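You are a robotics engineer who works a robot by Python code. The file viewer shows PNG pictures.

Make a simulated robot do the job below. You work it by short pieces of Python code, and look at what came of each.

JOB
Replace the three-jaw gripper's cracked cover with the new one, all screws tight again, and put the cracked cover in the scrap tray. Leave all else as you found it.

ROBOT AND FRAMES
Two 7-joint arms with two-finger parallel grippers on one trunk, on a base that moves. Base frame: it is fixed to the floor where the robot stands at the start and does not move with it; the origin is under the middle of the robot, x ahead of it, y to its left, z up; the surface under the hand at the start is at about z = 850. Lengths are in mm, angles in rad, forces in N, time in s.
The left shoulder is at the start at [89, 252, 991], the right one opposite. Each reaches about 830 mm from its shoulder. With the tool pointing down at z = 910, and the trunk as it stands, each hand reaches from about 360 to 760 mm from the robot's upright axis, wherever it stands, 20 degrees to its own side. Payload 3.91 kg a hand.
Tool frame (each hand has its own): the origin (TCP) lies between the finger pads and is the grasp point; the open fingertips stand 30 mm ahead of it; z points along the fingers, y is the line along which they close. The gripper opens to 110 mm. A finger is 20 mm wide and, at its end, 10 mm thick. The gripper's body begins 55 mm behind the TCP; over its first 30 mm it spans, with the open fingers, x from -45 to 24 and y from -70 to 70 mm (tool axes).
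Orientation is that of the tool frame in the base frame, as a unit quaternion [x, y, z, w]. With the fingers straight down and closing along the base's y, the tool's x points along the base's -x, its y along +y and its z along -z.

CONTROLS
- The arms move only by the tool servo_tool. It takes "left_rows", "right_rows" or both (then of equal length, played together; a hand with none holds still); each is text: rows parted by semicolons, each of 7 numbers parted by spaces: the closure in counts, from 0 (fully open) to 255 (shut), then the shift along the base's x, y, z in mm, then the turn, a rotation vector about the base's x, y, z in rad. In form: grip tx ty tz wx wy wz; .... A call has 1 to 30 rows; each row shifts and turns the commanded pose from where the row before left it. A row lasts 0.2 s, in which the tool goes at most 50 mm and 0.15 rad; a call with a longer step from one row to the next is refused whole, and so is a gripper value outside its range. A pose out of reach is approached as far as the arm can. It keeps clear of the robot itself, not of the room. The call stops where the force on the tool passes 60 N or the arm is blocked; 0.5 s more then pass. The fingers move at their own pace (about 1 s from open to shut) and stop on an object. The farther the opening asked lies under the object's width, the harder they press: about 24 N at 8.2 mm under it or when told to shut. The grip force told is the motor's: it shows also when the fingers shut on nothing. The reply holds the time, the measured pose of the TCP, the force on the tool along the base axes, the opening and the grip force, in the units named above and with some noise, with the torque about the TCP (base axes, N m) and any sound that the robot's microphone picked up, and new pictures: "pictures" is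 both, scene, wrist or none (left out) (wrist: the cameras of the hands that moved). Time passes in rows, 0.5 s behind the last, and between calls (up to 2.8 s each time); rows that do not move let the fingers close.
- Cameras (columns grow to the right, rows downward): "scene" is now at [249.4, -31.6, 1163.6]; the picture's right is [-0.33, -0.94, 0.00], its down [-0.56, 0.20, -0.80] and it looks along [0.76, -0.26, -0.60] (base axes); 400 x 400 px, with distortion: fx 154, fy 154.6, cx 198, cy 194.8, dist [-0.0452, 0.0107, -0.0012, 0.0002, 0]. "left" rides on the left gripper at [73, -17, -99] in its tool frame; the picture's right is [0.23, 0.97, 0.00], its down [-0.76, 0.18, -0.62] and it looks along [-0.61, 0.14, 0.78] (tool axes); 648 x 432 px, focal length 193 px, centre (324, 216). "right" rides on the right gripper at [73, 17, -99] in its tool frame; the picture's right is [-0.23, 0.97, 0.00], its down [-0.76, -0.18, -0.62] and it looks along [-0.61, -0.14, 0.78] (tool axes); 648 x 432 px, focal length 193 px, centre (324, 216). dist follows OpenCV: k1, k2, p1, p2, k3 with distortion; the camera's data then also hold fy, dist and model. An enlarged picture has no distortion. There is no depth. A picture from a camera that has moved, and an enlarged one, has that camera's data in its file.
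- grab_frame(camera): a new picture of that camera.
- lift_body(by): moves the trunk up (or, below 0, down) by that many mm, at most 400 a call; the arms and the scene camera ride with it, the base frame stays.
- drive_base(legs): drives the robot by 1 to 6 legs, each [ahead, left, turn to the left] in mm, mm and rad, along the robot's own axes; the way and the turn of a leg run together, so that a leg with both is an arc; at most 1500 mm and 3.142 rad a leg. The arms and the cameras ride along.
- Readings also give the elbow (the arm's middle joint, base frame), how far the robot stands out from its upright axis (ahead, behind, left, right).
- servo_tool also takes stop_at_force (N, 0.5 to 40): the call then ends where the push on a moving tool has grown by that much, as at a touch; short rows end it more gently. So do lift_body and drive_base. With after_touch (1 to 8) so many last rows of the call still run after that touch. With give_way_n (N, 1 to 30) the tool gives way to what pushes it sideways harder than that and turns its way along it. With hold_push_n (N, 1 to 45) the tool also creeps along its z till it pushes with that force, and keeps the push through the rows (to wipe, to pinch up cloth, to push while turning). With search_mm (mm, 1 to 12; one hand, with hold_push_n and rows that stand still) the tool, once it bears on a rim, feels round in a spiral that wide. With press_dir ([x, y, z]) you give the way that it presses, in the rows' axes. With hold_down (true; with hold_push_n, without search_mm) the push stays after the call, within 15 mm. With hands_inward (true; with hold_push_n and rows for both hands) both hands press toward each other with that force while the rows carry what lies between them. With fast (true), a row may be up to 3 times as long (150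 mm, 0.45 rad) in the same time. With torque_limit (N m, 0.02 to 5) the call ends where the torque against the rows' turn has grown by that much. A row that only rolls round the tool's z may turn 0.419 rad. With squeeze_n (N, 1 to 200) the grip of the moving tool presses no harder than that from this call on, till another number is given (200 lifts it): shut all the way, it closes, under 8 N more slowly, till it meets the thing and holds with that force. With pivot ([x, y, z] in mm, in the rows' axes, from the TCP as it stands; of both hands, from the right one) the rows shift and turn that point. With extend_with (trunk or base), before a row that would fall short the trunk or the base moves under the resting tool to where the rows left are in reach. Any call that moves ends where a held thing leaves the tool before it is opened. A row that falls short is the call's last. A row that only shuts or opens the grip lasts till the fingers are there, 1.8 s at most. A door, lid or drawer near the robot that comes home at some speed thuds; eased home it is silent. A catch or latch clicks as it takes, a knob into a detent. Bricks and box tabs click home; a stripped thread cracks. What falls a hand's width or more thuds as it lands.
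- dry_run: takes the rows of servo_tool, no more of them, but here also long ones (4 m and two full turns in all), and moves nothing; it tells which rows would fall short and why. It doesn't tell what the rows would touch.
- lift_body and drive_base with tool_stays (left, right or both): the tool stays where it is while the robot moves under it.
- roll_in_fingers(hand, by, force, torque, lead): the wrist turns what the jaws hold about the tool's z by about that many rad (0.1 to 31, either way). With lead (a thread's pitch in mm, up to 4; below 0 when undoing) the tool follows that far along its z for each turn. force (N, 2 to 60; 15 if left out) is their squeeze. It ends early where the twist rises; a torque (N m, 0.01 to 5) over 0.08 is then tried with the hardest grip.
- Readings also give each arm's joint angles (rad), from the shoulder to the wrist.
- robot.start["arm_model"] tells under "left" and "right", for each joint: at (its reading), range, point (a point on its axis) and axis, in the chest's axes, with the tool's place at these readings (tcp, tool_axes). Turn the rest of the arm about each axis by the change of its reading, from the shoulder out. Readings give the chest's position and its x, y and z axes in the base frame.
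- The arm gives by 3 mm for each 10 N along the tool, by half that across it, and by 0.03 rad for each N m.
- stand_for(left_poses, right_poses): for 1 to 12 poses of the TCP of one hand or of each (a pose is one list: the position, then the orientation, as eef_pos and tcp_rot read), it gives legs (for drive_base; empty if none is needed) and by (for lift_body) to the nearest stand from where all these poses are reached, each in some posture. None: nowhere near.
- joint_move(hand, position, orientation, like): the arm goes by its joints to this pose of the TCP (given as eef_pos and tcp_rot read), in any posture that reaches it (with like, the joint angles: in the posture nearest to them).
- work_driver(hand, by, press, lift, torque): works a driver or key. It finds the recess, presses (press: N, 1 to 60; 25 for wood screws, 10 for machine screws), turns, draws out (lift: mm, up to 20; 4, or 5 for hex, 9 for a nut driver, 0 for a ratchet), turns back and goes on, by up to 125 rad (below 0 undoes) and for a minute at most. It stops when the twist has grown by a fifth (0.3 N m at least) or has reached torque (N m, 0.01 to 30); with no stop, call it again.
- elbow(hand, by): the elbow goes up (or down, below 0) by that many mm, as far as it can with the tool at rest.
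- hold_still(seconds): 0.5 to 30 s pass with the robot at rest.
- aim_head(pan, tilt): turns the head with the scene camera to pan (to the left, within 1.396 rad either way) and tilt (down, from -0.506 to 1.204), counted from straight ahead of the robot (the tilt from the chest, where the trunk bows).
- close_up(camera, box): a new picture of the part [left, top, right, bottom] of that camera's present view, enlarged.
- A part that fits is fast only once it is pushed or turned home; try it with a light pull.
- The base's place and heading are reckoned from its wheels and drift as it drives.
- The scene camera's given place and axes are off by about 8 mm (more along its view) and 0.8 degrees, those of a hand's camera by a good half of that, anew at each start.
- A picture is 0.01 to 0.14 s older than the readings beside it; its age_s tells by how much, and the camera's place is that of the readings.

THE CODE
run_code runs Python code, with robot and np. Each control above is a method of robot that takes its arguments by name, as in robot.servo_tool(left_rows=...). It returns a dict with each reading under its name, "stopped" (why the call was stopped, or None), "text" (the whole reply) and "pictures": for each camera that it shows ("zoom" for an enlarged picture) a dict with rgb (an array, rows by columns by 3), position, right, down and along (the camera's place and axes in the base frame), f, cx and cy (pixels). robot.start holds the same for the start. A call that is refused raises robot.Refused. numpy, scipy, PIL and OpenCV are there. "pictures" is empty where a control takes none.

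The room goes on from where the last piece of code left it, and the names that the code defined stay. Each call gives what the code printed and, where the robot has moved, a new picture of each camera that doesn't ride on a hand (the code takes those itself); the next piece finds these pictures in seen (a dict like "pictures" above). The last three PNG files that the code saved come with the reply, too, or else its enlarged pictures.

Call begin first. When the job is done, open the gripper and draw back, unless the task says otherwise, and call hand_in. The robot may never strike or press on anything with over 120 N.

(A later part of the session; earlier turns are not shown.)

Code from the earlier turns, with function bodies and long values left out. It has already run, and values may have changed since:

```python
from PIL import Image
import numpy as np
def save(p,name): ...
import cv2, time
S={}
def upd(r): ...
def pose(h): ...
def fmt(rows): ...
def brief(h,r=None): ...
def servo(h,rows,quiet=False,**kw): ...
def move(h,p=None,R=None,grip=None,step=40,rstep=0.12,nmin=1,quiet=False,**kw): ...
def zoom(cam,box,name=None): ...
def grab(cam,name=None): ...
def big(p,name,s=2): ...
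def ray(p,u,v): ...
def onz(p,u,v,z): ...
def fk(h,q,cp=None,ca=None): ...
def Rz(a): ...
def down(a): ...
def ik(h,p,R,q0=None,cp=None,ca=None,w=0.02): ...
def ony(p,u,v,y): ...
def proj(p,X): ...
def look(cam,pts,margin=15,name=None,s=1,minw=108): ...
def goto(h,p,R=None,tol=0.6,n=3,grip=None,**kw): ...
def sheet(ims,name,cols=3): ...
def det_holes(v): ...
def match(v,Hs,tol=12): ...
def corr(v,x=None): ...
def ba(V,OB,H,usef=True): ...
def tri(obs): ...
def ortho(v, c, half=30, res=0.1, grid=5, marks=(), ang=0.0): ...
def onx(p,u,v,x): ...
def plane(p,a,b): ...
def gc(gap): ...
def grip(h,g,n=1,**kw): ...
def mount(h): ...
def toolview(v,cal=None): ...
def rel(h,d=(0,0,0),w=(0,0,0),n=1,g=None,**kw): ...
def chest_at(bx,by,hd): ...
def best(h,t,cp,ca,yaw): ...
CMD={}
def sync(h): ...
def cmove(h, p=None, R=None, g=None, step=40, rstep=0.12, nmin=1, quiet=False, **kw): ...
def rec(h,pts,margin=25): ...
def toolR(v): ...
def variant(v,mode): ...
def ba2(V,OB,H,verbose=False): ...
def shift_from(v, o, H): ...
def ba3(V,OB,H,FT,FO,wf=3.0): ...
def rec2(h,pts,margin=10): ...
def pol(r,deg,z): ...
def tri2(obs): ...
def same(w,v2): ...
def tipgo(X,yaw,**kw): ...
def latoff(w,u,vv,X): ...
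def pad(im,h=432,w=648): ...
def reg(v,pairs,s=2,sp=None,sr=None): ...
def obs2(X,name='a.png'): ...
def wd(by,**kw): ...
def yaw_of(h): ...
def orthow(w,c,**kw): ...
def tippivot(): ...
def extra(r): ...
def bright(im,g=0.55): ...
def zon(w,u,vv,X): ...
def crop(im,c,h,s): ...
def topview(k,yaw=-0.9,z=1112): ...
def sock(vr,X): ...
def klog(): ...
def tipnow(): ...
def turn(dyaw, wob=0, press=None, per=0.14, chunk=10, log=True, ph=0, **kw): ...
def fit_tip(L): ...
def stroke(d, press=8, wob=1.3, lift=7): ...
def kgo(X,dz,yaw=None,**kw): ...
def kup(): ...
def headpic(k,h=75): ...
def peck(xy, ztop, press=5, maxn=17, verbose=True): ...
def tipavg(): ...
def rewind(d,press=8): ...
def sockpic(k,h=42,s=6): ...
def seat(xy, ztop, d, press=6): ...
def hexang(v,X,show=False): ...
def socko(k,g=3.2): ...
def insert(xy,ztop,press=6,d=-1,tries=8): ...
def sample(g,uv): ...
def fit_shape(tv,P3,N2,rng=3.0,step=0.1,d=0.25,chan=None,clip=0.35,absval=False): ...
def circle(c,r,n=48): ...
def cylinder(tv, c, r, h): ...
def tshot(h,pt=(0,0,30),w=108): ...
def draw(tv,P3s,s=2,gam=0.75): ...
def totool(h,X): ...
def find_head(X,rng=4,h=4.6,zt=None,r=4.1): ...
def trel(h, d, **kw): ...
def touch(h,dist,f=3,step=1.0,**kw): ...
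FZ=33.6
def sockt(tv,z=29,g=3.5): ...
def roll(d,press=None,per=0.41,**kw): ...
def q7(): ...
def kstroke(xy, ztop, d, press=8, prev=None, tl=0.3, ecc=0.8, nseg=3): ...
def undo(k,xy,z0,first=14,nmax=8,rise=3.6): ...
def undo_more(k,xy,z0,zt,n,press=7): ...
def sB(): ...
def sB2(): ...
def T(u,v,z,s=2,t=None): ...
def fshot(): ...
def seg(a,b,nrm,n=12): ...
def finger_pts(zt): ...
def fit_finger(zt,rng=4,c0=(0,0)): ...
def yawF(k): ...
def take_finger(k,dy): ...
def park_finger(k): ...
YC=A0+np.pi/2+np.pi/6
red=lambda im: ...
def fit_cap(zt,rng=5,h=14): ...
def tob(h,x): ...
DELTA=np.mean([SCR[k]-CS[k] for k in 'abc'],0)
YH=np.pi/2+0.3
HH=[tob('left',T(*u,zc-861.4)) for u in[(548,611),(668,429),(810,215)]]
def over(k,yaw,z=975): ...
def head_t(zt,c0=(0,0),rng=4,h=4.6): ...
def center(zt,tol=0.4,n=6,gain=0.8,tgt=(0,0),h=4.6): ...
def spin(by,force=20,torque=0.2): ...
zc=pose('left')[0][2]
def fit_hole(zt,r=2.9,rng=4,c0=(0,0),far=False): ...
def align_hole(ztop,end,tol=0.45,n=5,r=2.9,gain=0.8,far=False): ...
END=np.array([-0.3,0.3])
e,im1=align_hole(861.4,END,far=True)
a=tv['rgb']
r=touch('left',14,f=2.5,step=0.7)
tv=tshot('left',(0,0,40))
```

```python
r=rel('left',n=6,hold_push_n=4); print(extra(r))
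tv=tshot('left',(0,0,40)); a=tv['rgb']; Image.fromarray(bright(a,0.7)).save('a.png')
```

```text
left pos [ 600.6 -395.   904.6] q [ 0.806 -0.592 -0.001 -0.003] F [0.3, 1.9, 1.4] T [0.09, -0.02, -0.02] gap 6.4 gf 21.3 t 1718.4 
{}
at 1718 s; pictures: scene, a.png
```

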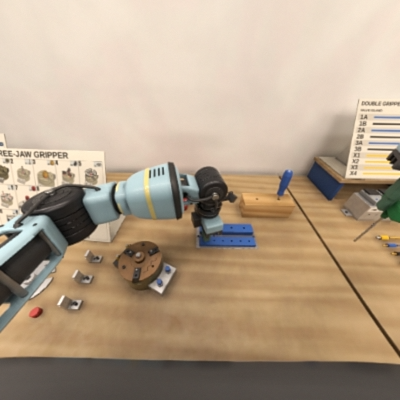

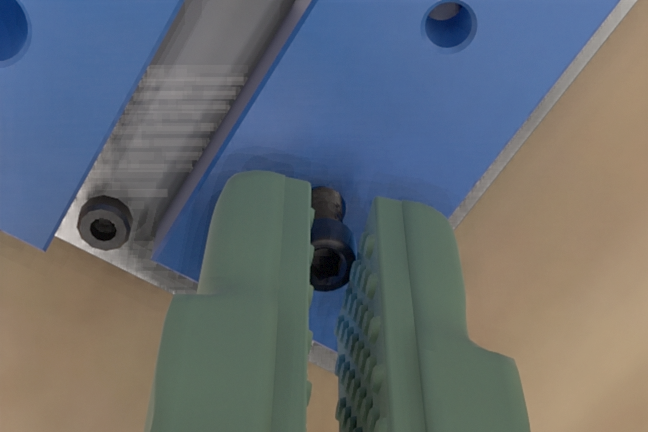

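```python
r=rel('left',n=8,hold_push_n=3.5); print(extra(r))
HREC={'c':pose('left')}
grip('left',gc(18),3,quiet=True)
tv=tshot('left',(0,0,35)); a=tv['rgb']
rel('left',[0,0,25],n=3)
tv=tshot('left',(0,0,55)); sheet([bright(a,0.7),bright(tv['rgb'],0.7)],'a.png',2)
```

```text
left pos [ 601.1 -394.7  899.3] q [ 0.806 -0.592 -0.001 -0.003] F [-0.1, 2.5, 4.4] T [0.12, -0.01, 0.01] gap 6.4 gf 21.6 t 1720.2 
{}
left pos [ 600.1 -395.4  924.4] q [ 0.806 -0.592 -0.001 -0.002] F [-0.4, -0.2, -0.3] T [0.01, -0.04, -0.03] gap 18.4 gf 0.2 t 1722.7
at 1723 s; pictures: scene, a.png
```

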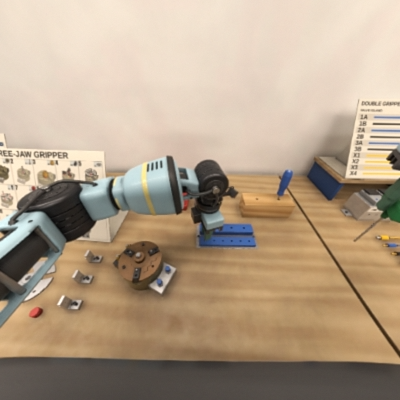

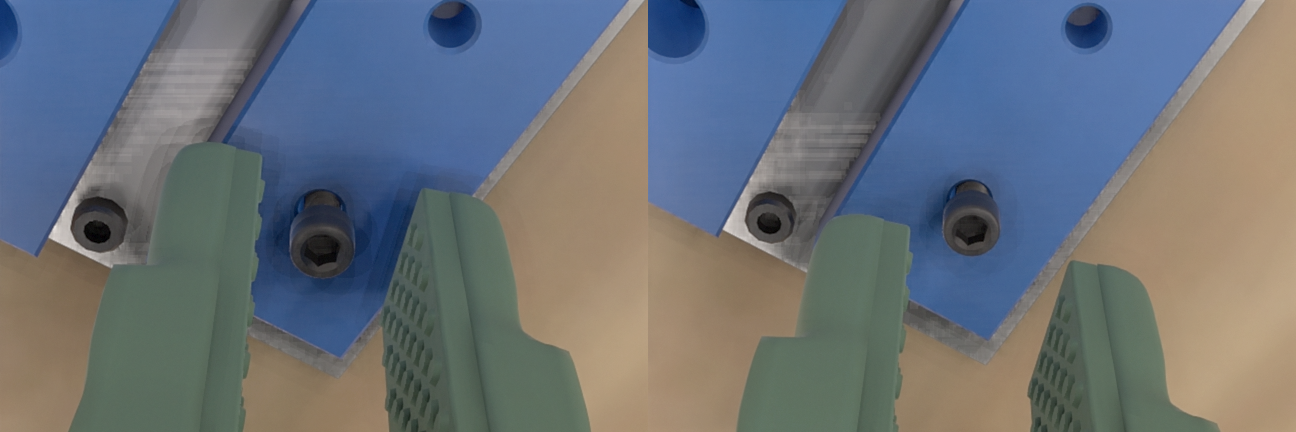

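```python
def at_screw(k,yaw=1.85):
    grip('left',gc(18),1,quiet=True)
    over(k,yaw,962); rel('left',n=1,quiet=True)
    c,im=center(pose('left')[0][2]-919.3,tol=1.2,n=3)
    r=touch('left',pose('left')[0][2]-951,f=2.5,step=1.5,quiet=True)
    r=touch('left',6,f=2,step=0.6); rel('left',[0,0,1.3],quiet=True)
    c,im1=center(FZ-3.4)
    r=touch('left',4,f=2,step=0.5,quiet=True); rel('left',[0,0,0.6],quiet=True); brief('left')
    c,s,tv,P=head_t(FZ-4.2); print(c,s,S['left_elbow'])
    sheet([im,im1,draw(tv,[(P,(255,0,255))],s=1)],'a.png',3); return c
c=at_screw('a')
```

```text
head [-2.1  -1.95] 0.232
  head [-0.3  -0.25] 0.239
left pos [ 548.5 -208.4  948. ] q [ 0.7978 -0.6029  0.      0.001 ] F [-0.6, 0.2, 0.7] T [0.0, -0.07, -0.01] gap 18.4 gf 0.0 t 1732.6 STOP:stopped in row 9 (left hand): the force on the tool changed by as much as was asked; the commanded pose now lies on the row's line, as far along as the tool got
  head [-0.6  0.6] 0.219
  head [-0.6 -0.4] 0.225
  head [ 0.05 -0.45] 0.223
  head [-0.35  0.6 ] 0.222
  head [-0.1 -0.5] 0.224
  head [ 0.85 -0.2 ] 0.217
left pos [ 548.4 -206.7  948.9] q [ 0.7978 -0.6029  0.001   0.001 ] F [0.6, 0.8, -0.2] T [0.02, -0.01, -0.03] gap 18.4 gf 0.0 t 1740.4 
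[-0.35  0.8 ] 0.216 [445.5, 79.1, 1104.5]
at 1740 s; pictures: scene, a.png
```

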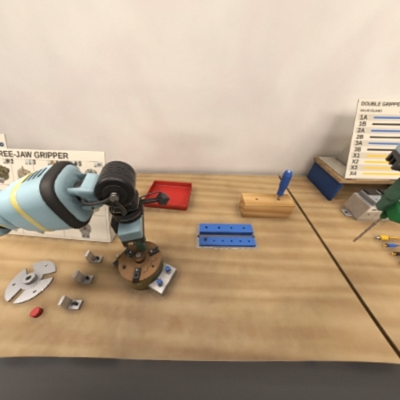

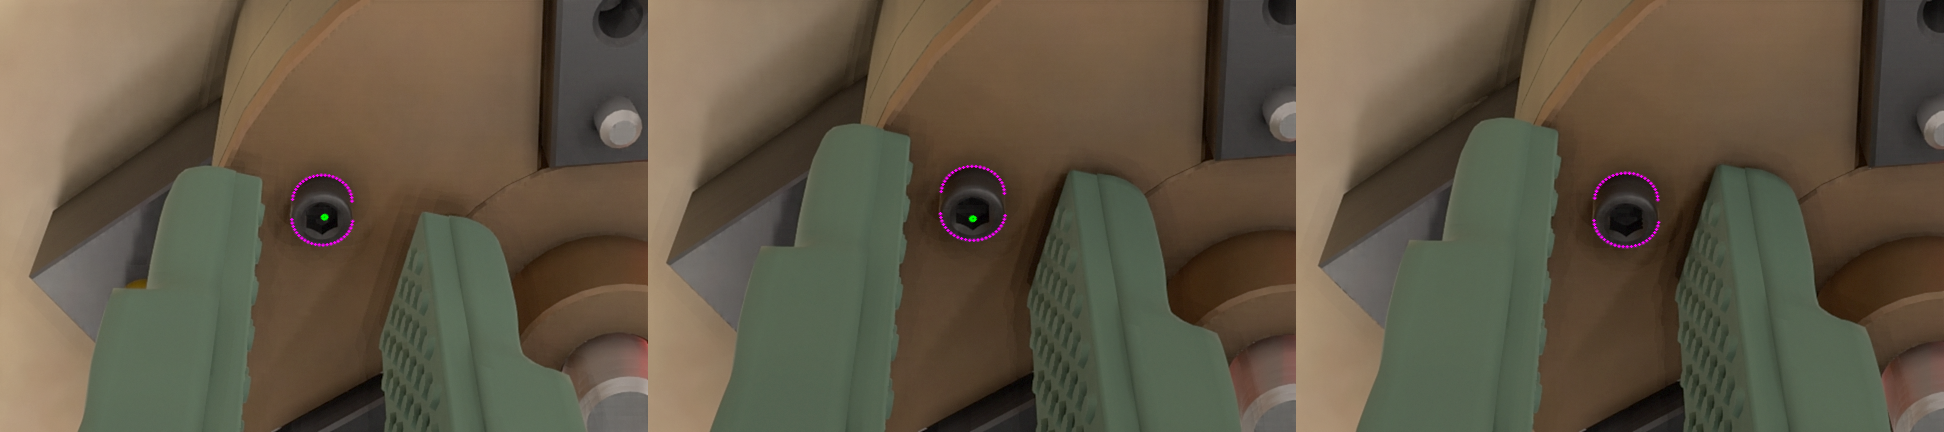

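```python
def unscrew(n=4):
    tot=0; ims=[]
    for i in range(n):
        if S['left_elbow'][2]<1085:
            upd(robot.elbow(hand='left',by=float(1125-S['left_elbow'][2])))
        r=spin(-18,force=24); tot+=extra(r).get('fingers rolled',0)
        ims.append(bright(tshot('left',(0,0,30))['rgb'],0.7))
        if r['stopped']: break
    print('total',tot); sheet(ims,'a.png',min(3,len(ims))); return r
r=unscrew(3)
```

```text
None {'fingers rolled': -17.994, 'strokes': 7}
left pos [ 548.9 -208.1  951. ] q [0.874 0.486 0.001 0.006] F [-0.7, 0.7, -0.5] T [-0.01, -0.02, -0.01] gap 14.9 gf 0.0 t 1811.1 
it has come off its thread and is still held {'fingers rolled': -15.882, 'strokes': 6}
left pos [ 548.  -209.4  957.4] q [0.8299 0.5579 0.004  0.005 ] F [-0.7, -0.6, 0.1] T [-0.01, 0.02, -0.01] gap 7.0 gf 24.1 t 1874.4 
total -33.876
at 1874 s; pictures: scene, a.png
```

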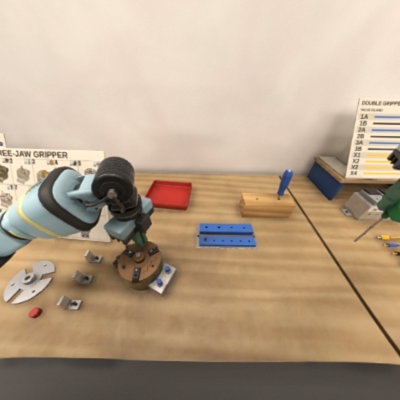

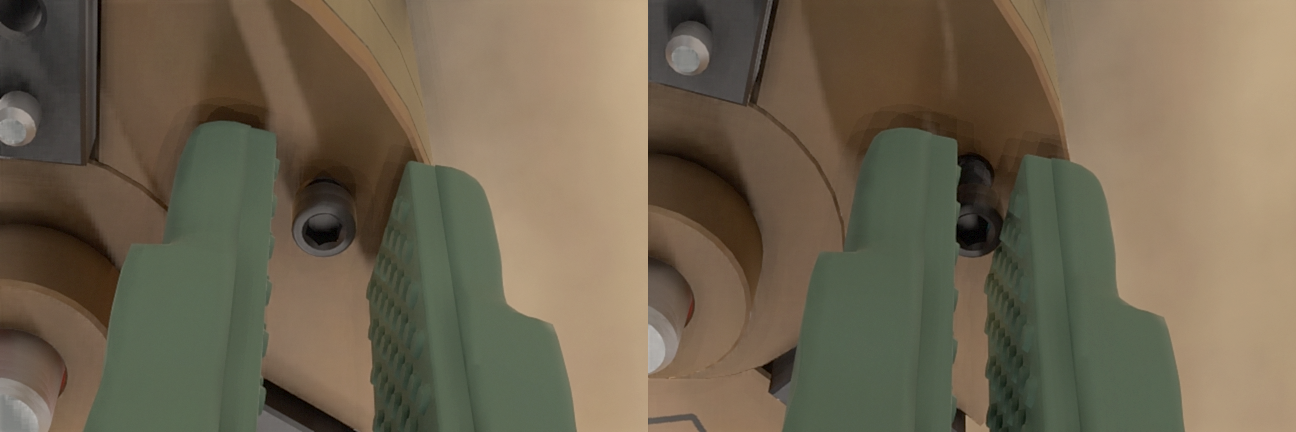

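```python
def to_holder(j):
    r=rel('left',[0,0,14],n=7,stop_at_force=5); 
    if r['stopped']: return
    sync('left'); P=CMD['left'][0].copy(); P[2]=1000; cmove('left',P,quiet=True,step=15)
    cmove('left',[HH[j][0]+1.5,HH[j][1]-1.5,1000],down(YH),step=25,quiet=True)
    cmove('left',[HH[j][0]+1.5,HH[j][1]-1.5,920],step=15); rel('left',n=1,quiet=True)
    tv=tshot('left',(0,0,45)); big(tv,'b.png',2); return tv
tv=to_holder(1)
```

```text
left pos [ 546.7 -208.8  972.1] q [0.8299 0.5579 0.003  0.006 ] F [0.0, 0.6, 0.5] T [0.0, -0.02, 0.01] gap 7.0 gf 23.4 t 1876.2 
left pos [ 600.4 -426.8  920.8] q [ 0.806 -0.592  0.002 -0.001] F [-0.4, -0.1, 0.1] T [0.0, -0.02, -0.04] gap 7.0 gf 24.0 t 1883.3
at 1884 s; pictures: scene, b.png
```

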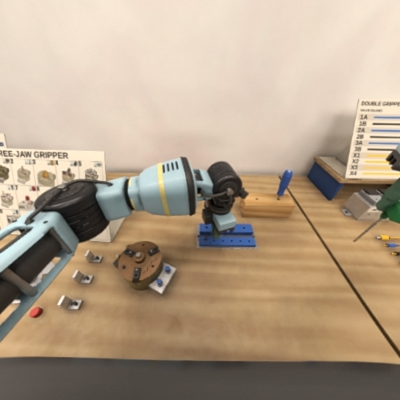

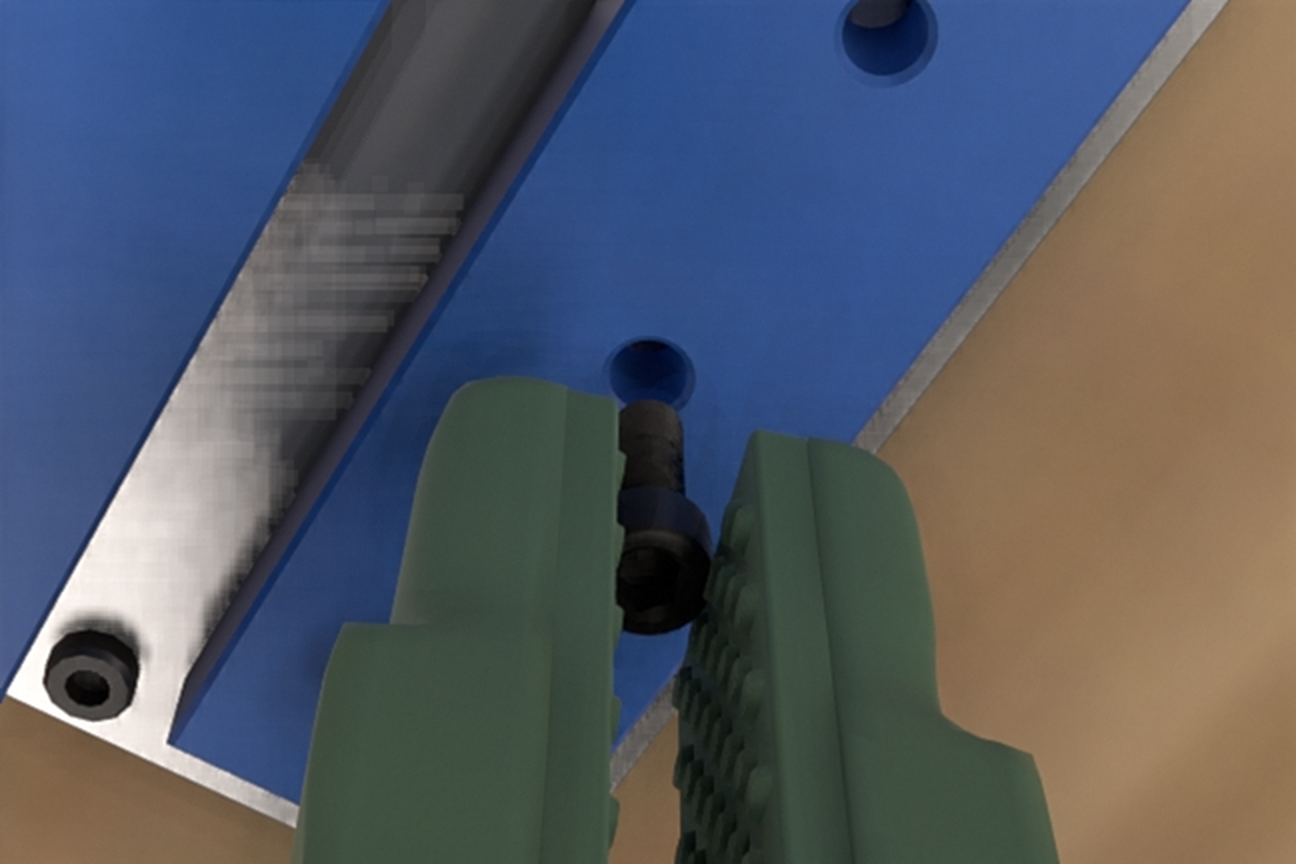

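```python
def drop_in(ztop,end,r=2.9,zsunk=4):
    e,im1=align_hole(ztop,np.array(end),far=True,r=r,tol=0.6)
    z0=pose('left')[0][2]
    rr=rel('left',n=6,hold_push_n=3.5); ims=[im1,bright(tshot('left',(0,0,40))['rgb'],0.7)]
    rr=rel('left',n=8,hold_push_n=3.5); ims.append(bright(tshot('left',(0,0,40))['rgb'],0.7))
    sheet(ims,'a.png',3); return pose('left')[0][2]
z=drop_in(861.4,(-0.8,0.4))
```

```text
hole [-2.95  0.65] 0.308 z 59.1
  hole [-0.5   1.35] 0.31 z 58.3
  hole [-0.5 -0.4] 0.314 z 58.7
  hole [-0.7  0.8] 0.316 z 58.5
left pos [ 599.6 -423.5  910.2] q [ 0.806 -0.592  0.002 -0.001] F [0.5, 1.0, 0.3] T [-0.03, 0.02, -0.04] gap 7.0 gf 24.0 t 1887.7 
left pos [ 600.1 -425.4  899.4] q [ 0.806 -0.592  0.002 -0.001] F [0.4, 0.7, -0.7] T [0.02, 0.01, -0.01] gap 7.0 gf 23.7 t 1889.6
at 1890 s; pictures: scene, a.png
```

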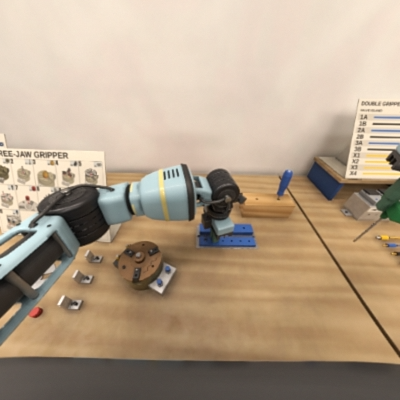

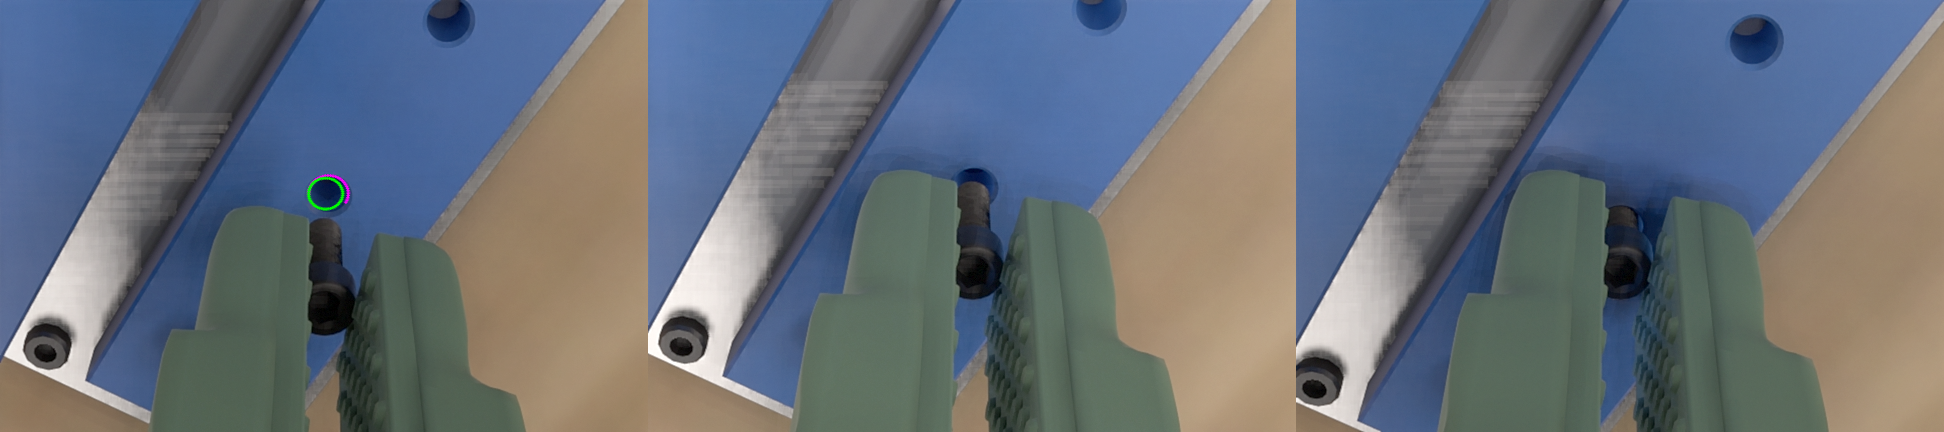

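```python
rel('left',n=3,hold_push_n=2.5); HREC['a']=pose('left')
grip('left',gc(18),3,quiet=True); rel('left',[0,0,25],n=3,quiet=True)
tv=tshot('left',(0,0,55),w=162); Image.fromarray(bright(tv['rgb'],0.7)).save('b.png')
c=at_screw('b')
```

```text
left pos [ 599.2 -424.6  898.6] q [ 0.806 -0.592  0.002 -0.001] F [0.0, 0.8, 3.9] T [0.05, 0.03, 0.03] gap 7.0 gf 24.1 t 1890.3 
  head [-2.05  0.8 ] 0.273
  head [-0.45 -0.35] 0.263
left pos [ 480.8 -175.4  948.4] q [ 0.7983 -0.6022  0.002   0.004 ] F [-0.4, -0.4, -0.6] T [0.03, 0.0, 0.03] gap 18.1 gf 0.0 t 1903.5 STOP:stopped in row 7 (left hand): the force on the tool changed by as much as was asked; the commanded pose now lies on the row's line, as far along as the tool got
  head [-1.1  -0.35] 0.245
  head [ 0.4  -0.45] 0.238
  head [0.1  0.55] 0.258
  head [-0.2  0.1] 0.252
left pos [ 480.1 -175.4  947.8] q [ 0.7987 -0.6018  0.002   0.004 ] F [-0.1, -0.3, 0.5] T [0.03, 0.01, 0.0] gap 18.1 gf 0.1 t 1908.5 
[-0.9 -1.2] 0.25 [406.0, 123.5, 1104.1]
at 1909 s; pictures: scene, b.png, a.png
```

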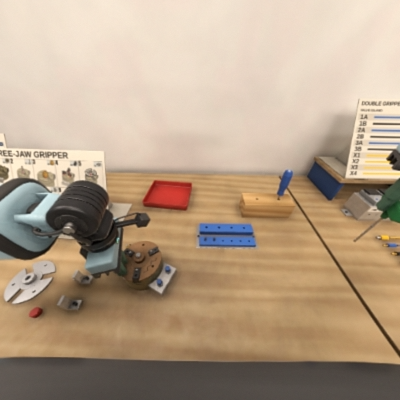

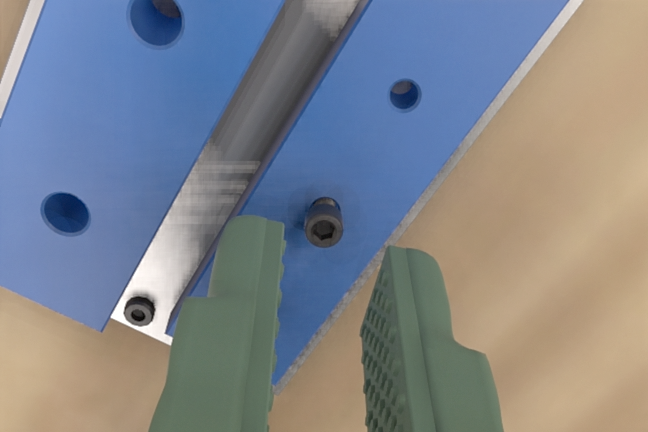

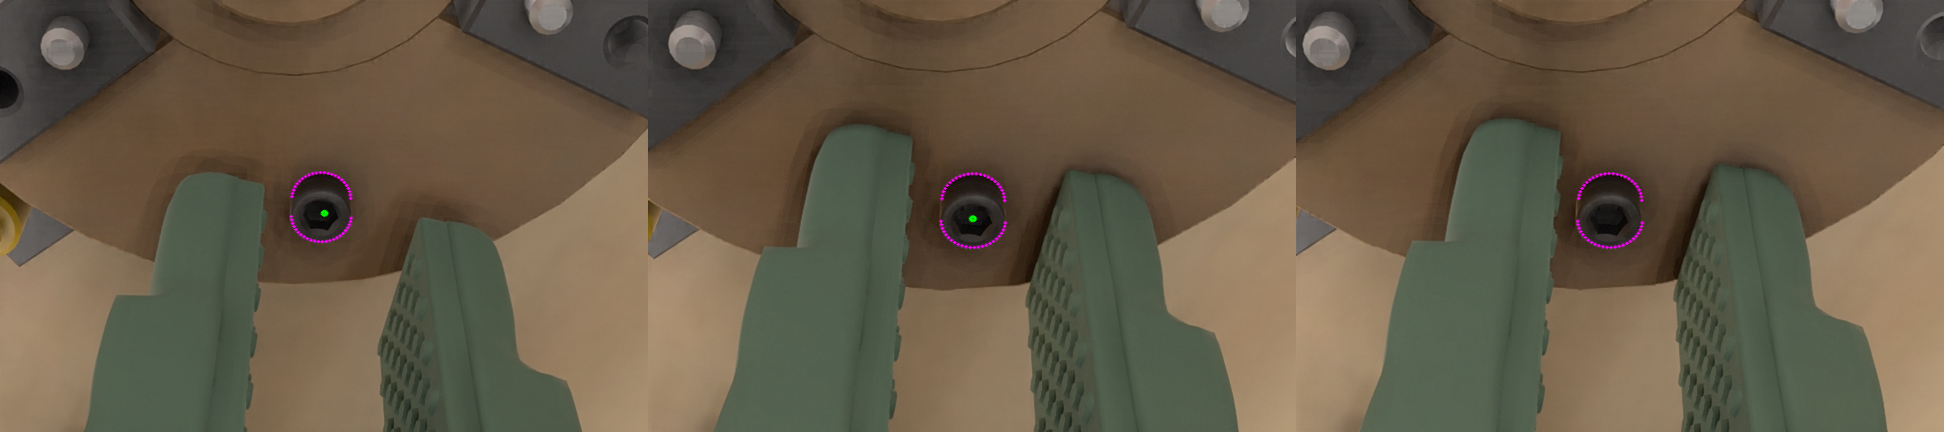

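```python
trel('left',[-0.5,-0.7,-0.4],quiet=True); rel('left',n=1,quiet=True)
c,im=center(FZ-4.0,tol=0.7,gain=0.6)
r=unscrew(3)
```

```text
head [ 0.25 -0.15] 0.256
it turns too hard, or the strokes slip, at about 0.15 N m {'fingers rolled': -6.091, 'strokes': 7}
left pos [ 482.1 -175.9  949.7] q [-0.7071  0.7071  0.002   0.003 ] F [-0.3, 0.1, 0.5] T [0.04, 0.02, -0.02] gap 14.3 gf 0.0 t 1954.5 
total -6.091
at 1955 s; pictures: scene, a.png
```

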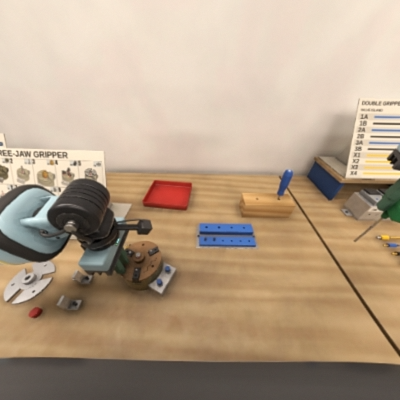

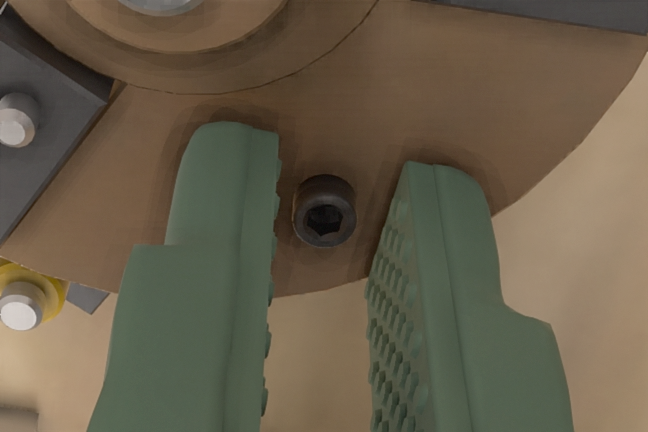

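```python
def hexpic(zt=FZ-4.2,half=7,res=0.04,c=None):
    # head seen from above, in base orientation (up = +x, left = +y)
    if c is None: c,s,tv,P=head_t(zt)
    tv=tshot('left',(c[0],c[1],zt),w=108)
    n=int(2*half/res); s=(np.arange(n)+0.5)*res-half; A,B=np.meshgrid(-s,-s,indexing='ij')
    Ri=pose('left')[1].inv(); ex=Ri.apply([1,0,0]); ey=Ri.apply([0,1,0]); ex[2]=0; ey[2]=0
    X=np.array([c[0],c[1],zt])+A[...,None]*ex+B[...,None]*ey
    uv=(proj(tv,X.reshape(-1,3))-0.5).reshape(n,n,2).astype(np.float32)
    im=cv2.remap(tv['rgb'],uv[...,0],uv[...,1],cv2.INTER_CUBIC).astype(np.float32)
    im=(255*np.clip(im/np.percentile(im,70),0,1)**0.8).astype(np.uint8)
    cv2.line(im,(n//2,0),(n//2,n),(0,255,0),1); cv2.line(im,(0,n//2),(n,n//2),(0,255,0),1)
    return im
def meanT(n=4):
    Ts=[]
    for i in range(n): upd(robot.hold_still(seconds=0.5)); Ts.append(S['left_ft_torque'][2])
    return round(float(np.mean(Ts)),3)
print(S['left_elbow'],S['left_joint angles'])
c,s,tv,P=head_t(FZ-4.2); print(c,s)
ims=[hexpic(c=c)]
grip('left',255,3,squeeze_n=24); print(meanT())
for i in range(4):
    rel('left',w=[0,0,0.2],n=2,quiet=True); print(round(yaw_of('left'),2),meanT(),S['left_wrist_force'],S['left_finger_gap'])
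grip('left',gc(16),3); ims.append(hexpic()); sheet(ims,'a.png',2)
```

```text
[406.6, 107.9, 1054.1] [1.606, 0.84, -1.096, 2.325, -1.681, 1.874, -0.155]
[-0.45  0.3 ] 0.239
left pos [ 482.  -175.9  949.7] q [-0.7071  0.7071  0.002   0.003 ] F [-0.9, 0.2, -0.1] T [0.02, -0.05, 0.0] gap 6.2 gf 24.2 t 1955.8 
0.002
1.77 -0.048 [3.3, -0.6, 0.3] 6.3
1.97 -0.018 [3.4, 0.6, 0.9] 6.3
2.17 -0.015 [0.0, 3.2, 1.6] 6.3
2.37 -0.003 [-0.2, -0.5, -0.5] 6.3
left pos [ 482.1 -176.   949.7] q [ 0.9262 -0.3771 -0.002  -0.003 ] F [-0.4, -0.8, -0.4] T [0.0, 0.05, -0.01] gap 16.3 gf 0.0 t 1969.8
at 1970 s; pictures: scene, a.png
```

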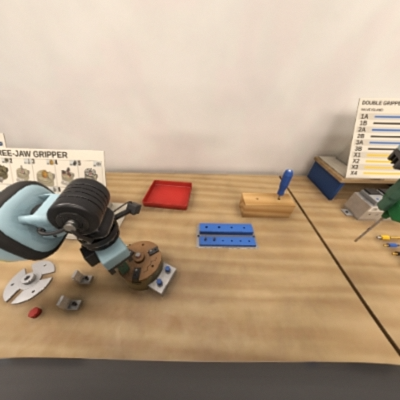

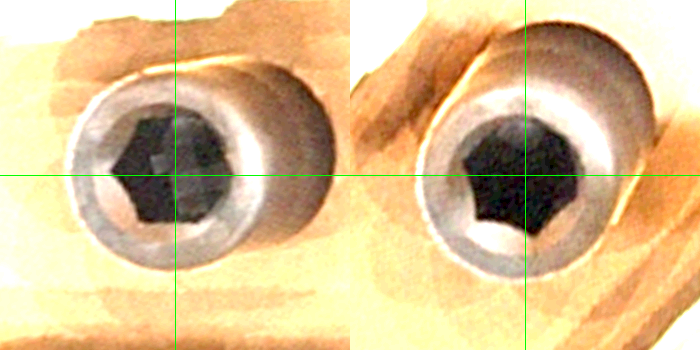

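```python
r=unscrew(3)
```

```text
None {'fingers rolled': -17.628, 'strokes': 7}
left pos [ 481.2 -175.6  952.5] q [ 0.8406  0.5417 -0.004   0.002 ] F [-0.3, -0.3, -0.6] T [0.0, 0.0, -0.01] gap 13.4 gf 0.0 t 2037.4 
it has come off its thread and is still held {'fingers rolled': -15.708, 'strokes': 6}
left pos [ 481.6 -176.3  957.9] q [ 0.8415  0.5403 -0.003   0.001 ] F [0.3, -0.5, 0.1] T [-0.03, 0.01, -0.03] gap 6.5 gf 24.0 t 2100.1 
total -33.336
at 2100 s; pictures: scene, a.png
```

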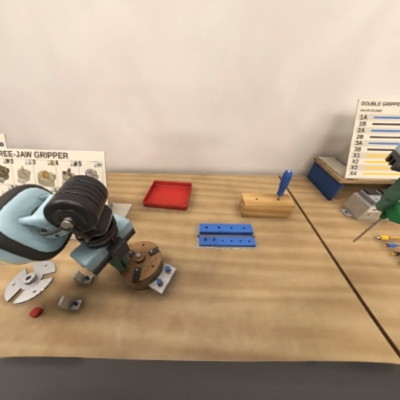

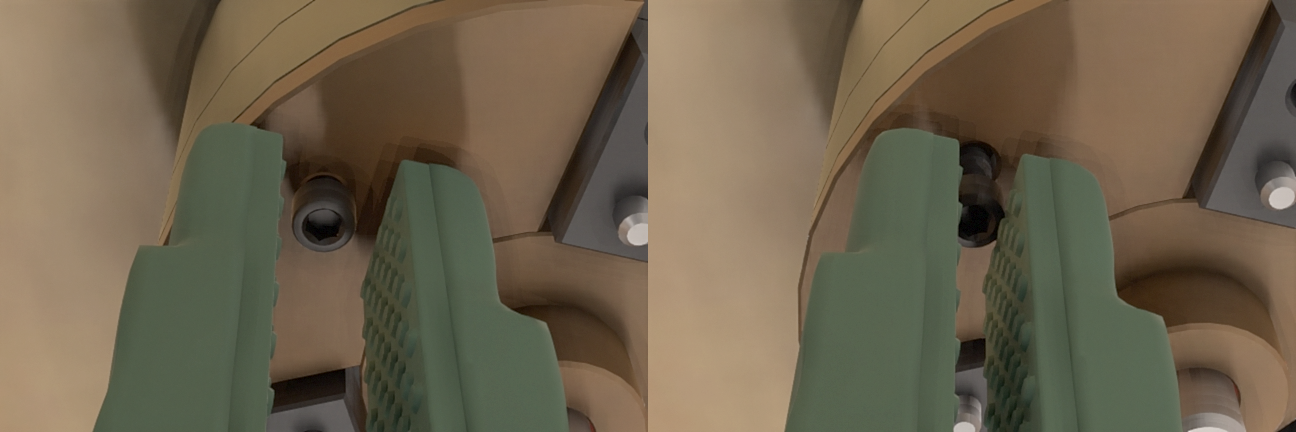

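```python
tv=to_holder(2)
```

```text
left pos [ 481.7 -175.6  972.5] q [ 0.8415  0.5403 -0.003   0.001 ] F [-1.3, -1.1, 0.3] T [0.0, -0.02, -0.01] gap 6.5 gf 23.8 t 2101.9 
left pos [ 598.5 -456.6  921.3] q [ 0.8064 -0.5913  0.      0.    ] F [0.4, 0.4, 0.0] T [-0.01, 0.03, 0.01] gap 6.5 gf 24.6 t 2108.8
at 2109 s; pictures: scene, b.png
```

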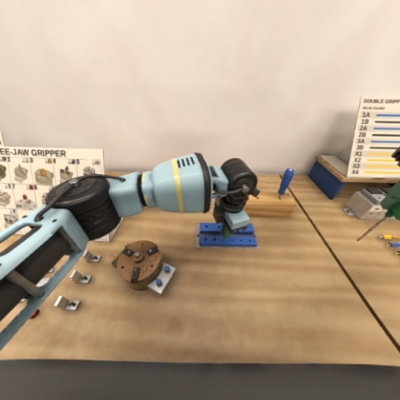

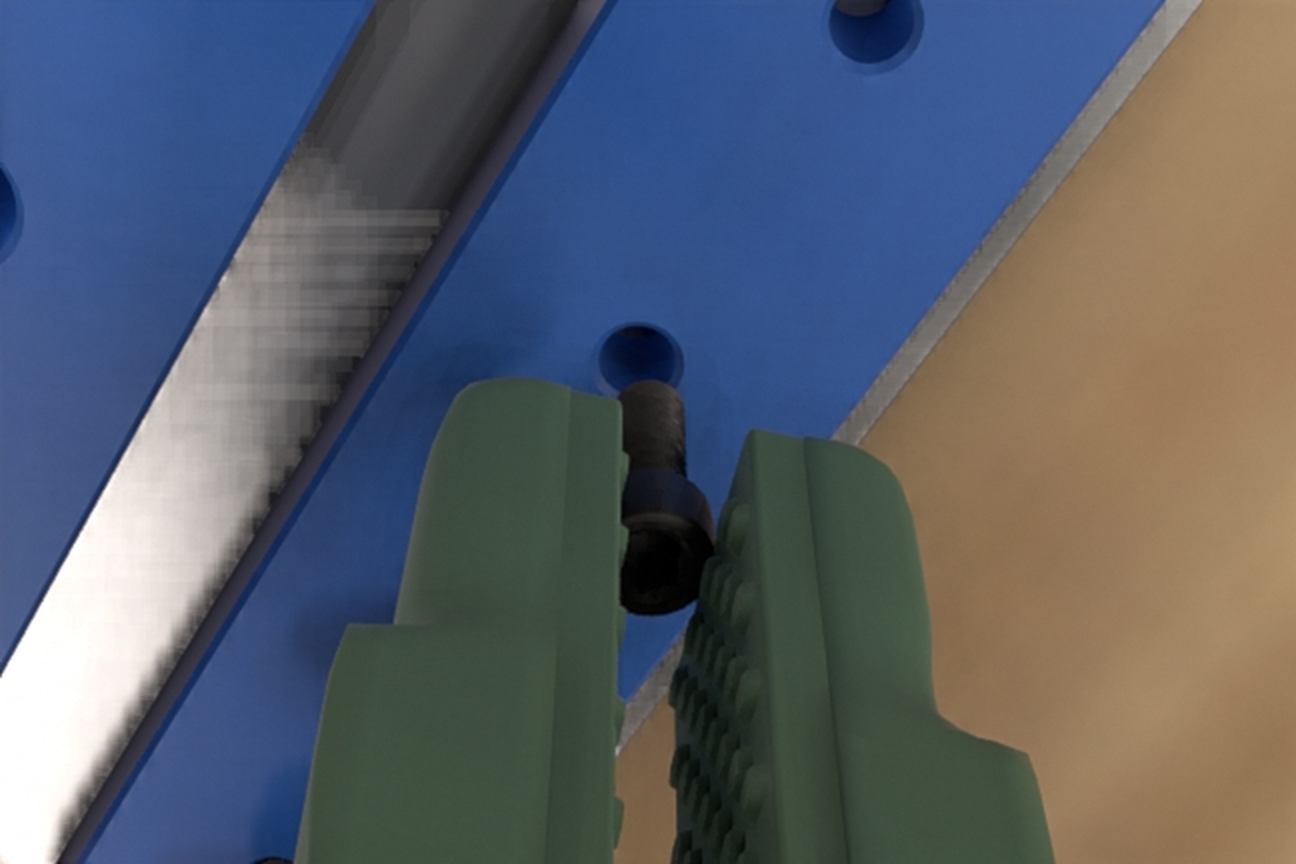

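```python
z=drop_in(861.4,(-0.3,0.3))
if z<903:
    rel('left',n=3,hold_push_n=2.5); HREC['b']=pose('left')
    grip('left',gc(18),3,quiet=True); rel('left',[0,0,40],n=4,quiet=True)
    z=look('scene',np.array(HH),12,'b.png',1)
```

```text
hole [-2.5 -0.3] 0.305 z 60.0
  hole [0.15 0.55] 0.317 z 60.6
left pos [ 597.7 -454.1  913.5] q [ 0.8064 -0.5913  0.      0.    ] F [-0.7, 0.5, -0.3] T [-0.01, -0.01, 0.0] gap 6.5 gf 24.1 t 2111.5 
left pos [ 598.8 -454.5  902. ] q [ 0.8064 -0.5913  0.      0.    ] F [-0.3, -0.5, -0.6] T [0.01, -0.01, -0.01] gap 6.5 gf 24.1 t 2113.4 
left pos [ 599.4 -453.5  900.3] q [ 0.8064 -0.5913  0.      0.001 ] F [-0.5, 1.5, 5.7] T [0.05, 0.08, -0.02] gap 6.5 gf 24.6 t 2114.4
at 2117 s; pictures: scene, a.png, b.png
```

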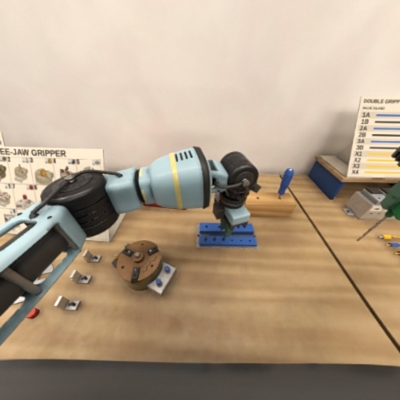

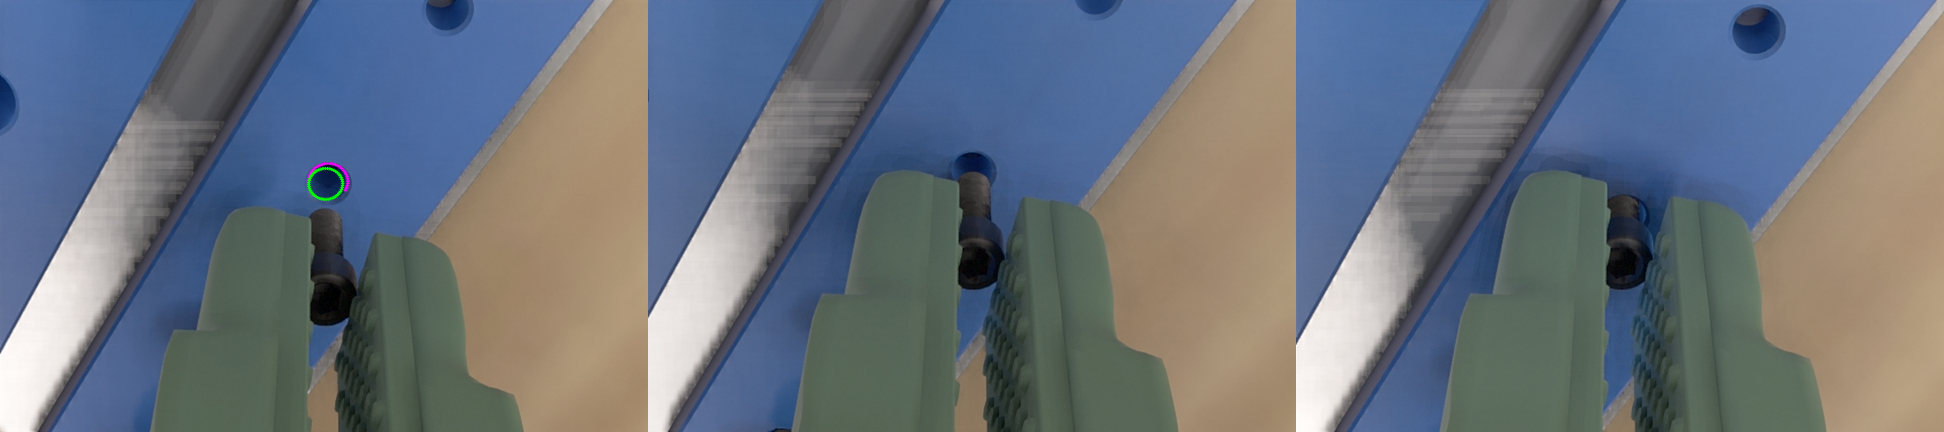

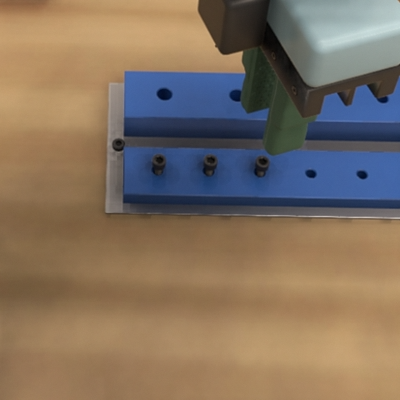

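```python
sync('left'); P=CMD['left'][0].copy(); P[2]=1000; cmove('left',P,quiet=True)
grip('left',gc(42),1,quiet=True)
X=pol(0,0,1000)-DELTA
cmove('left',X,down(YC),step=25,quiet=True); X[2]=972; cmove('left',X,step=10); rel('left',n=1,quiet=True)
def fit_boss(zt,rng=4,c0=(0,0),r=14.0):
    tv=tshot('left',(0,0,zt),w=162); P,N=circle([*c0,zt+0.3],r,64); m=N[:,0]>0.15; P2,N2=circle([*c0,zt+12],r,64); m2=N2[:,0]>0.5
    P=np.vstack([P[m],P2[m2]]); N=np.vstack([N[m],N2[m2]])
    d,s=fit_shape(tv,P,N,rng,absval=True); print('boss',(d+c0).round(2),s); return d+c0,tv,P+[*d,0]
d,tv,P=fit_boss(pose('left')[0][2]-927); im1=draw(tv,[(P,(255,0,255))],s=1)
trel('left',[d[0]*0.8,d[1]*0.8,0],quiet=True)
touch('left',pose('left')[0][2]-956.3,f=2.5,step=1.5)
d,tv,P=fit_boss(pose('left')[0][2]-927); Image.fromarray(draw(tv,[(P,(255,0,255))],s=2)).save('a.png')
```

```text
left pos [ 503.2 -211.4  971.2] q [ 0.881 -0.473  0.     0.002] F [0.4, 0.1, -0.1] T [-0.01, 0.01, 0.02] gap 41.4 gf 0.1 t 2122.2 
boss [ 0.75 -1.35] 0.242
left pos [ 503.5 -211.9  955.9] q [ 0.8817 -0.4718  0.      0.002 ] F [0.4, 0.6, 0.8] T [-0.02, 0.0, -0.01] gap 41.4 gf 0.0 t 2125.7 
boss [-1.9 -0.8] 0.242
at 2126 s; pictures: scene, a.png
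```

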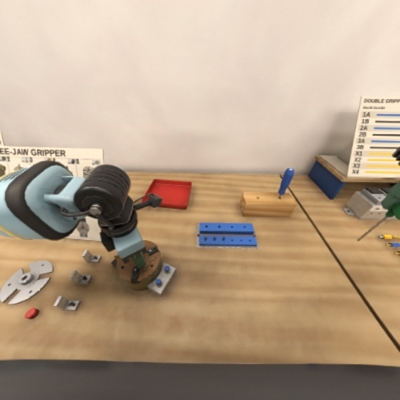

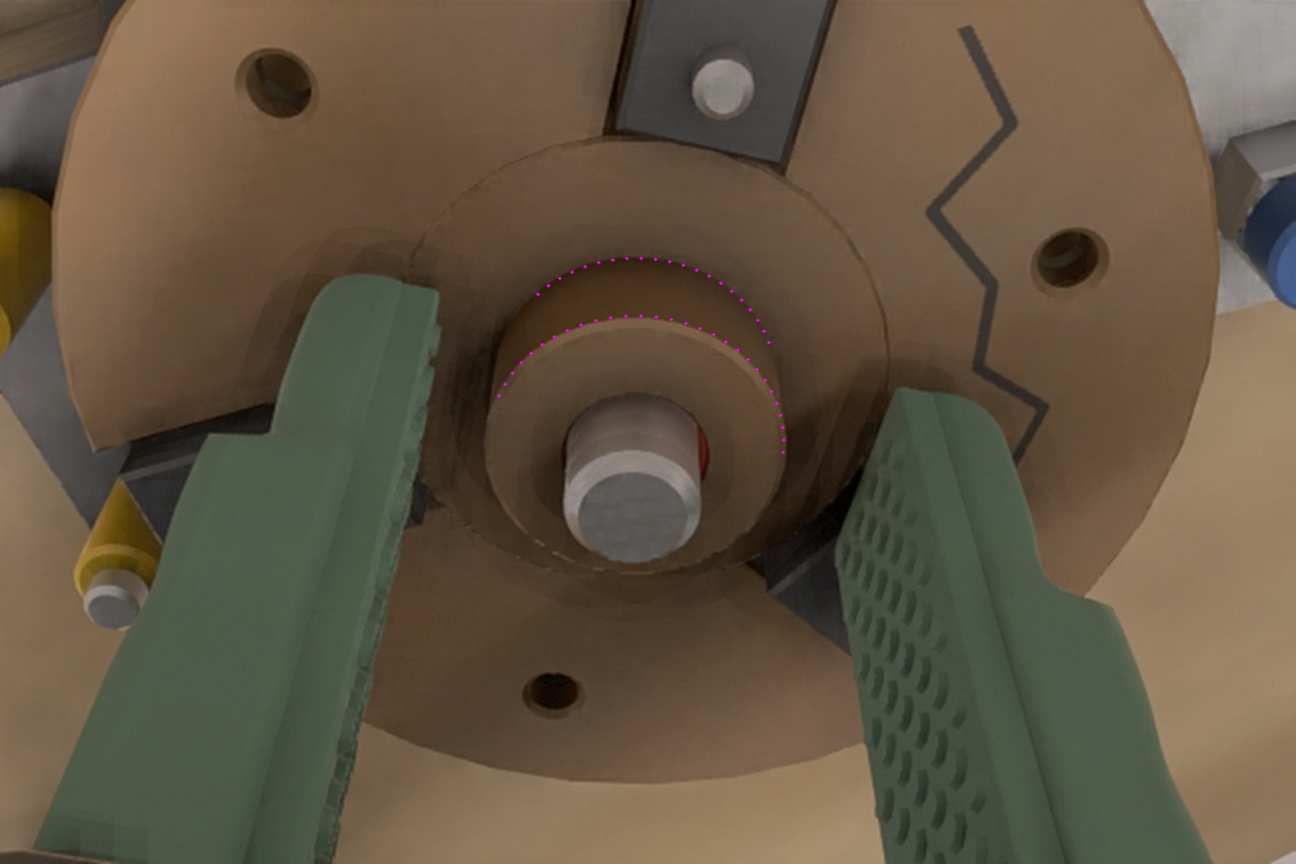

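```python
trel('left',[-1.5,-0.6,0],quiet=True); rel('left',n=1,quiet=True)
d,tv,P=fit_boss(pose('left')[0][2]-927)
def cshot(): return tshot('left',(8,0,40),w=216)
grip('left',255,2,squeeze_n=24)
CREC=[(pose('left'),cshot())]
for dz,n in((3,6),(6,6),(10,7),(16,8)):
    r=rel('left',[0,0,dz],n=n,stop_at_force=8); CREC.append((pose('left'),cshot()))
    if extra(r): print(extra(r))
    if r['stopped']: break
sheet([bright(c[1]['rgb'],0.75) for c in CREC],'a.png',3)
```

```text
boss [-0.55 -1.2 ] 0.238
left pos [ 504.3 -211.2  955.5] q [ 0.8815 -0.4722  0.001   0.001 ] F [2.2, 0.8, 0.3] T [0.0, 0.0, 0.0] gap 27.7 gf 24.2 t 2127.2 
left pos [ 503.2 -210.   958. ] q [ 0.881 -0.473  0.     0.002] F [0.4, 0.0, -2.0] T [-0.04, 0.0, 0.0] gap 27.7 gf 23.9 t 2128.6 
left pos [ 503.8 -210.1  963.7] q [ 0.8817 -0.4718  0.      0.001 ] F [0.5, 0.1, -5.3] T [-0.02, -0.05, 0.01] gap 27.7 gf 23.9 t 2130.1 
left pos [ 504.1 -210.3  973.8] q [ 0.881 -0.473  0.     0.002] F [0.2, 0.2, -4.5] T [-0.02, 0.01, -0.03] gap 27.7 gf 24.2 t 2131.8 
left pos [ 503.8 -211.5  991. ] q [ 0.881 -0.473  0.     0.002] F [0.0, -0.3, -4.3] T [0.0, -0.02, -0.02] gap 27.7 gf 24.1 t 2133.7
at 2134 s; pictures: scene, a.png
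```

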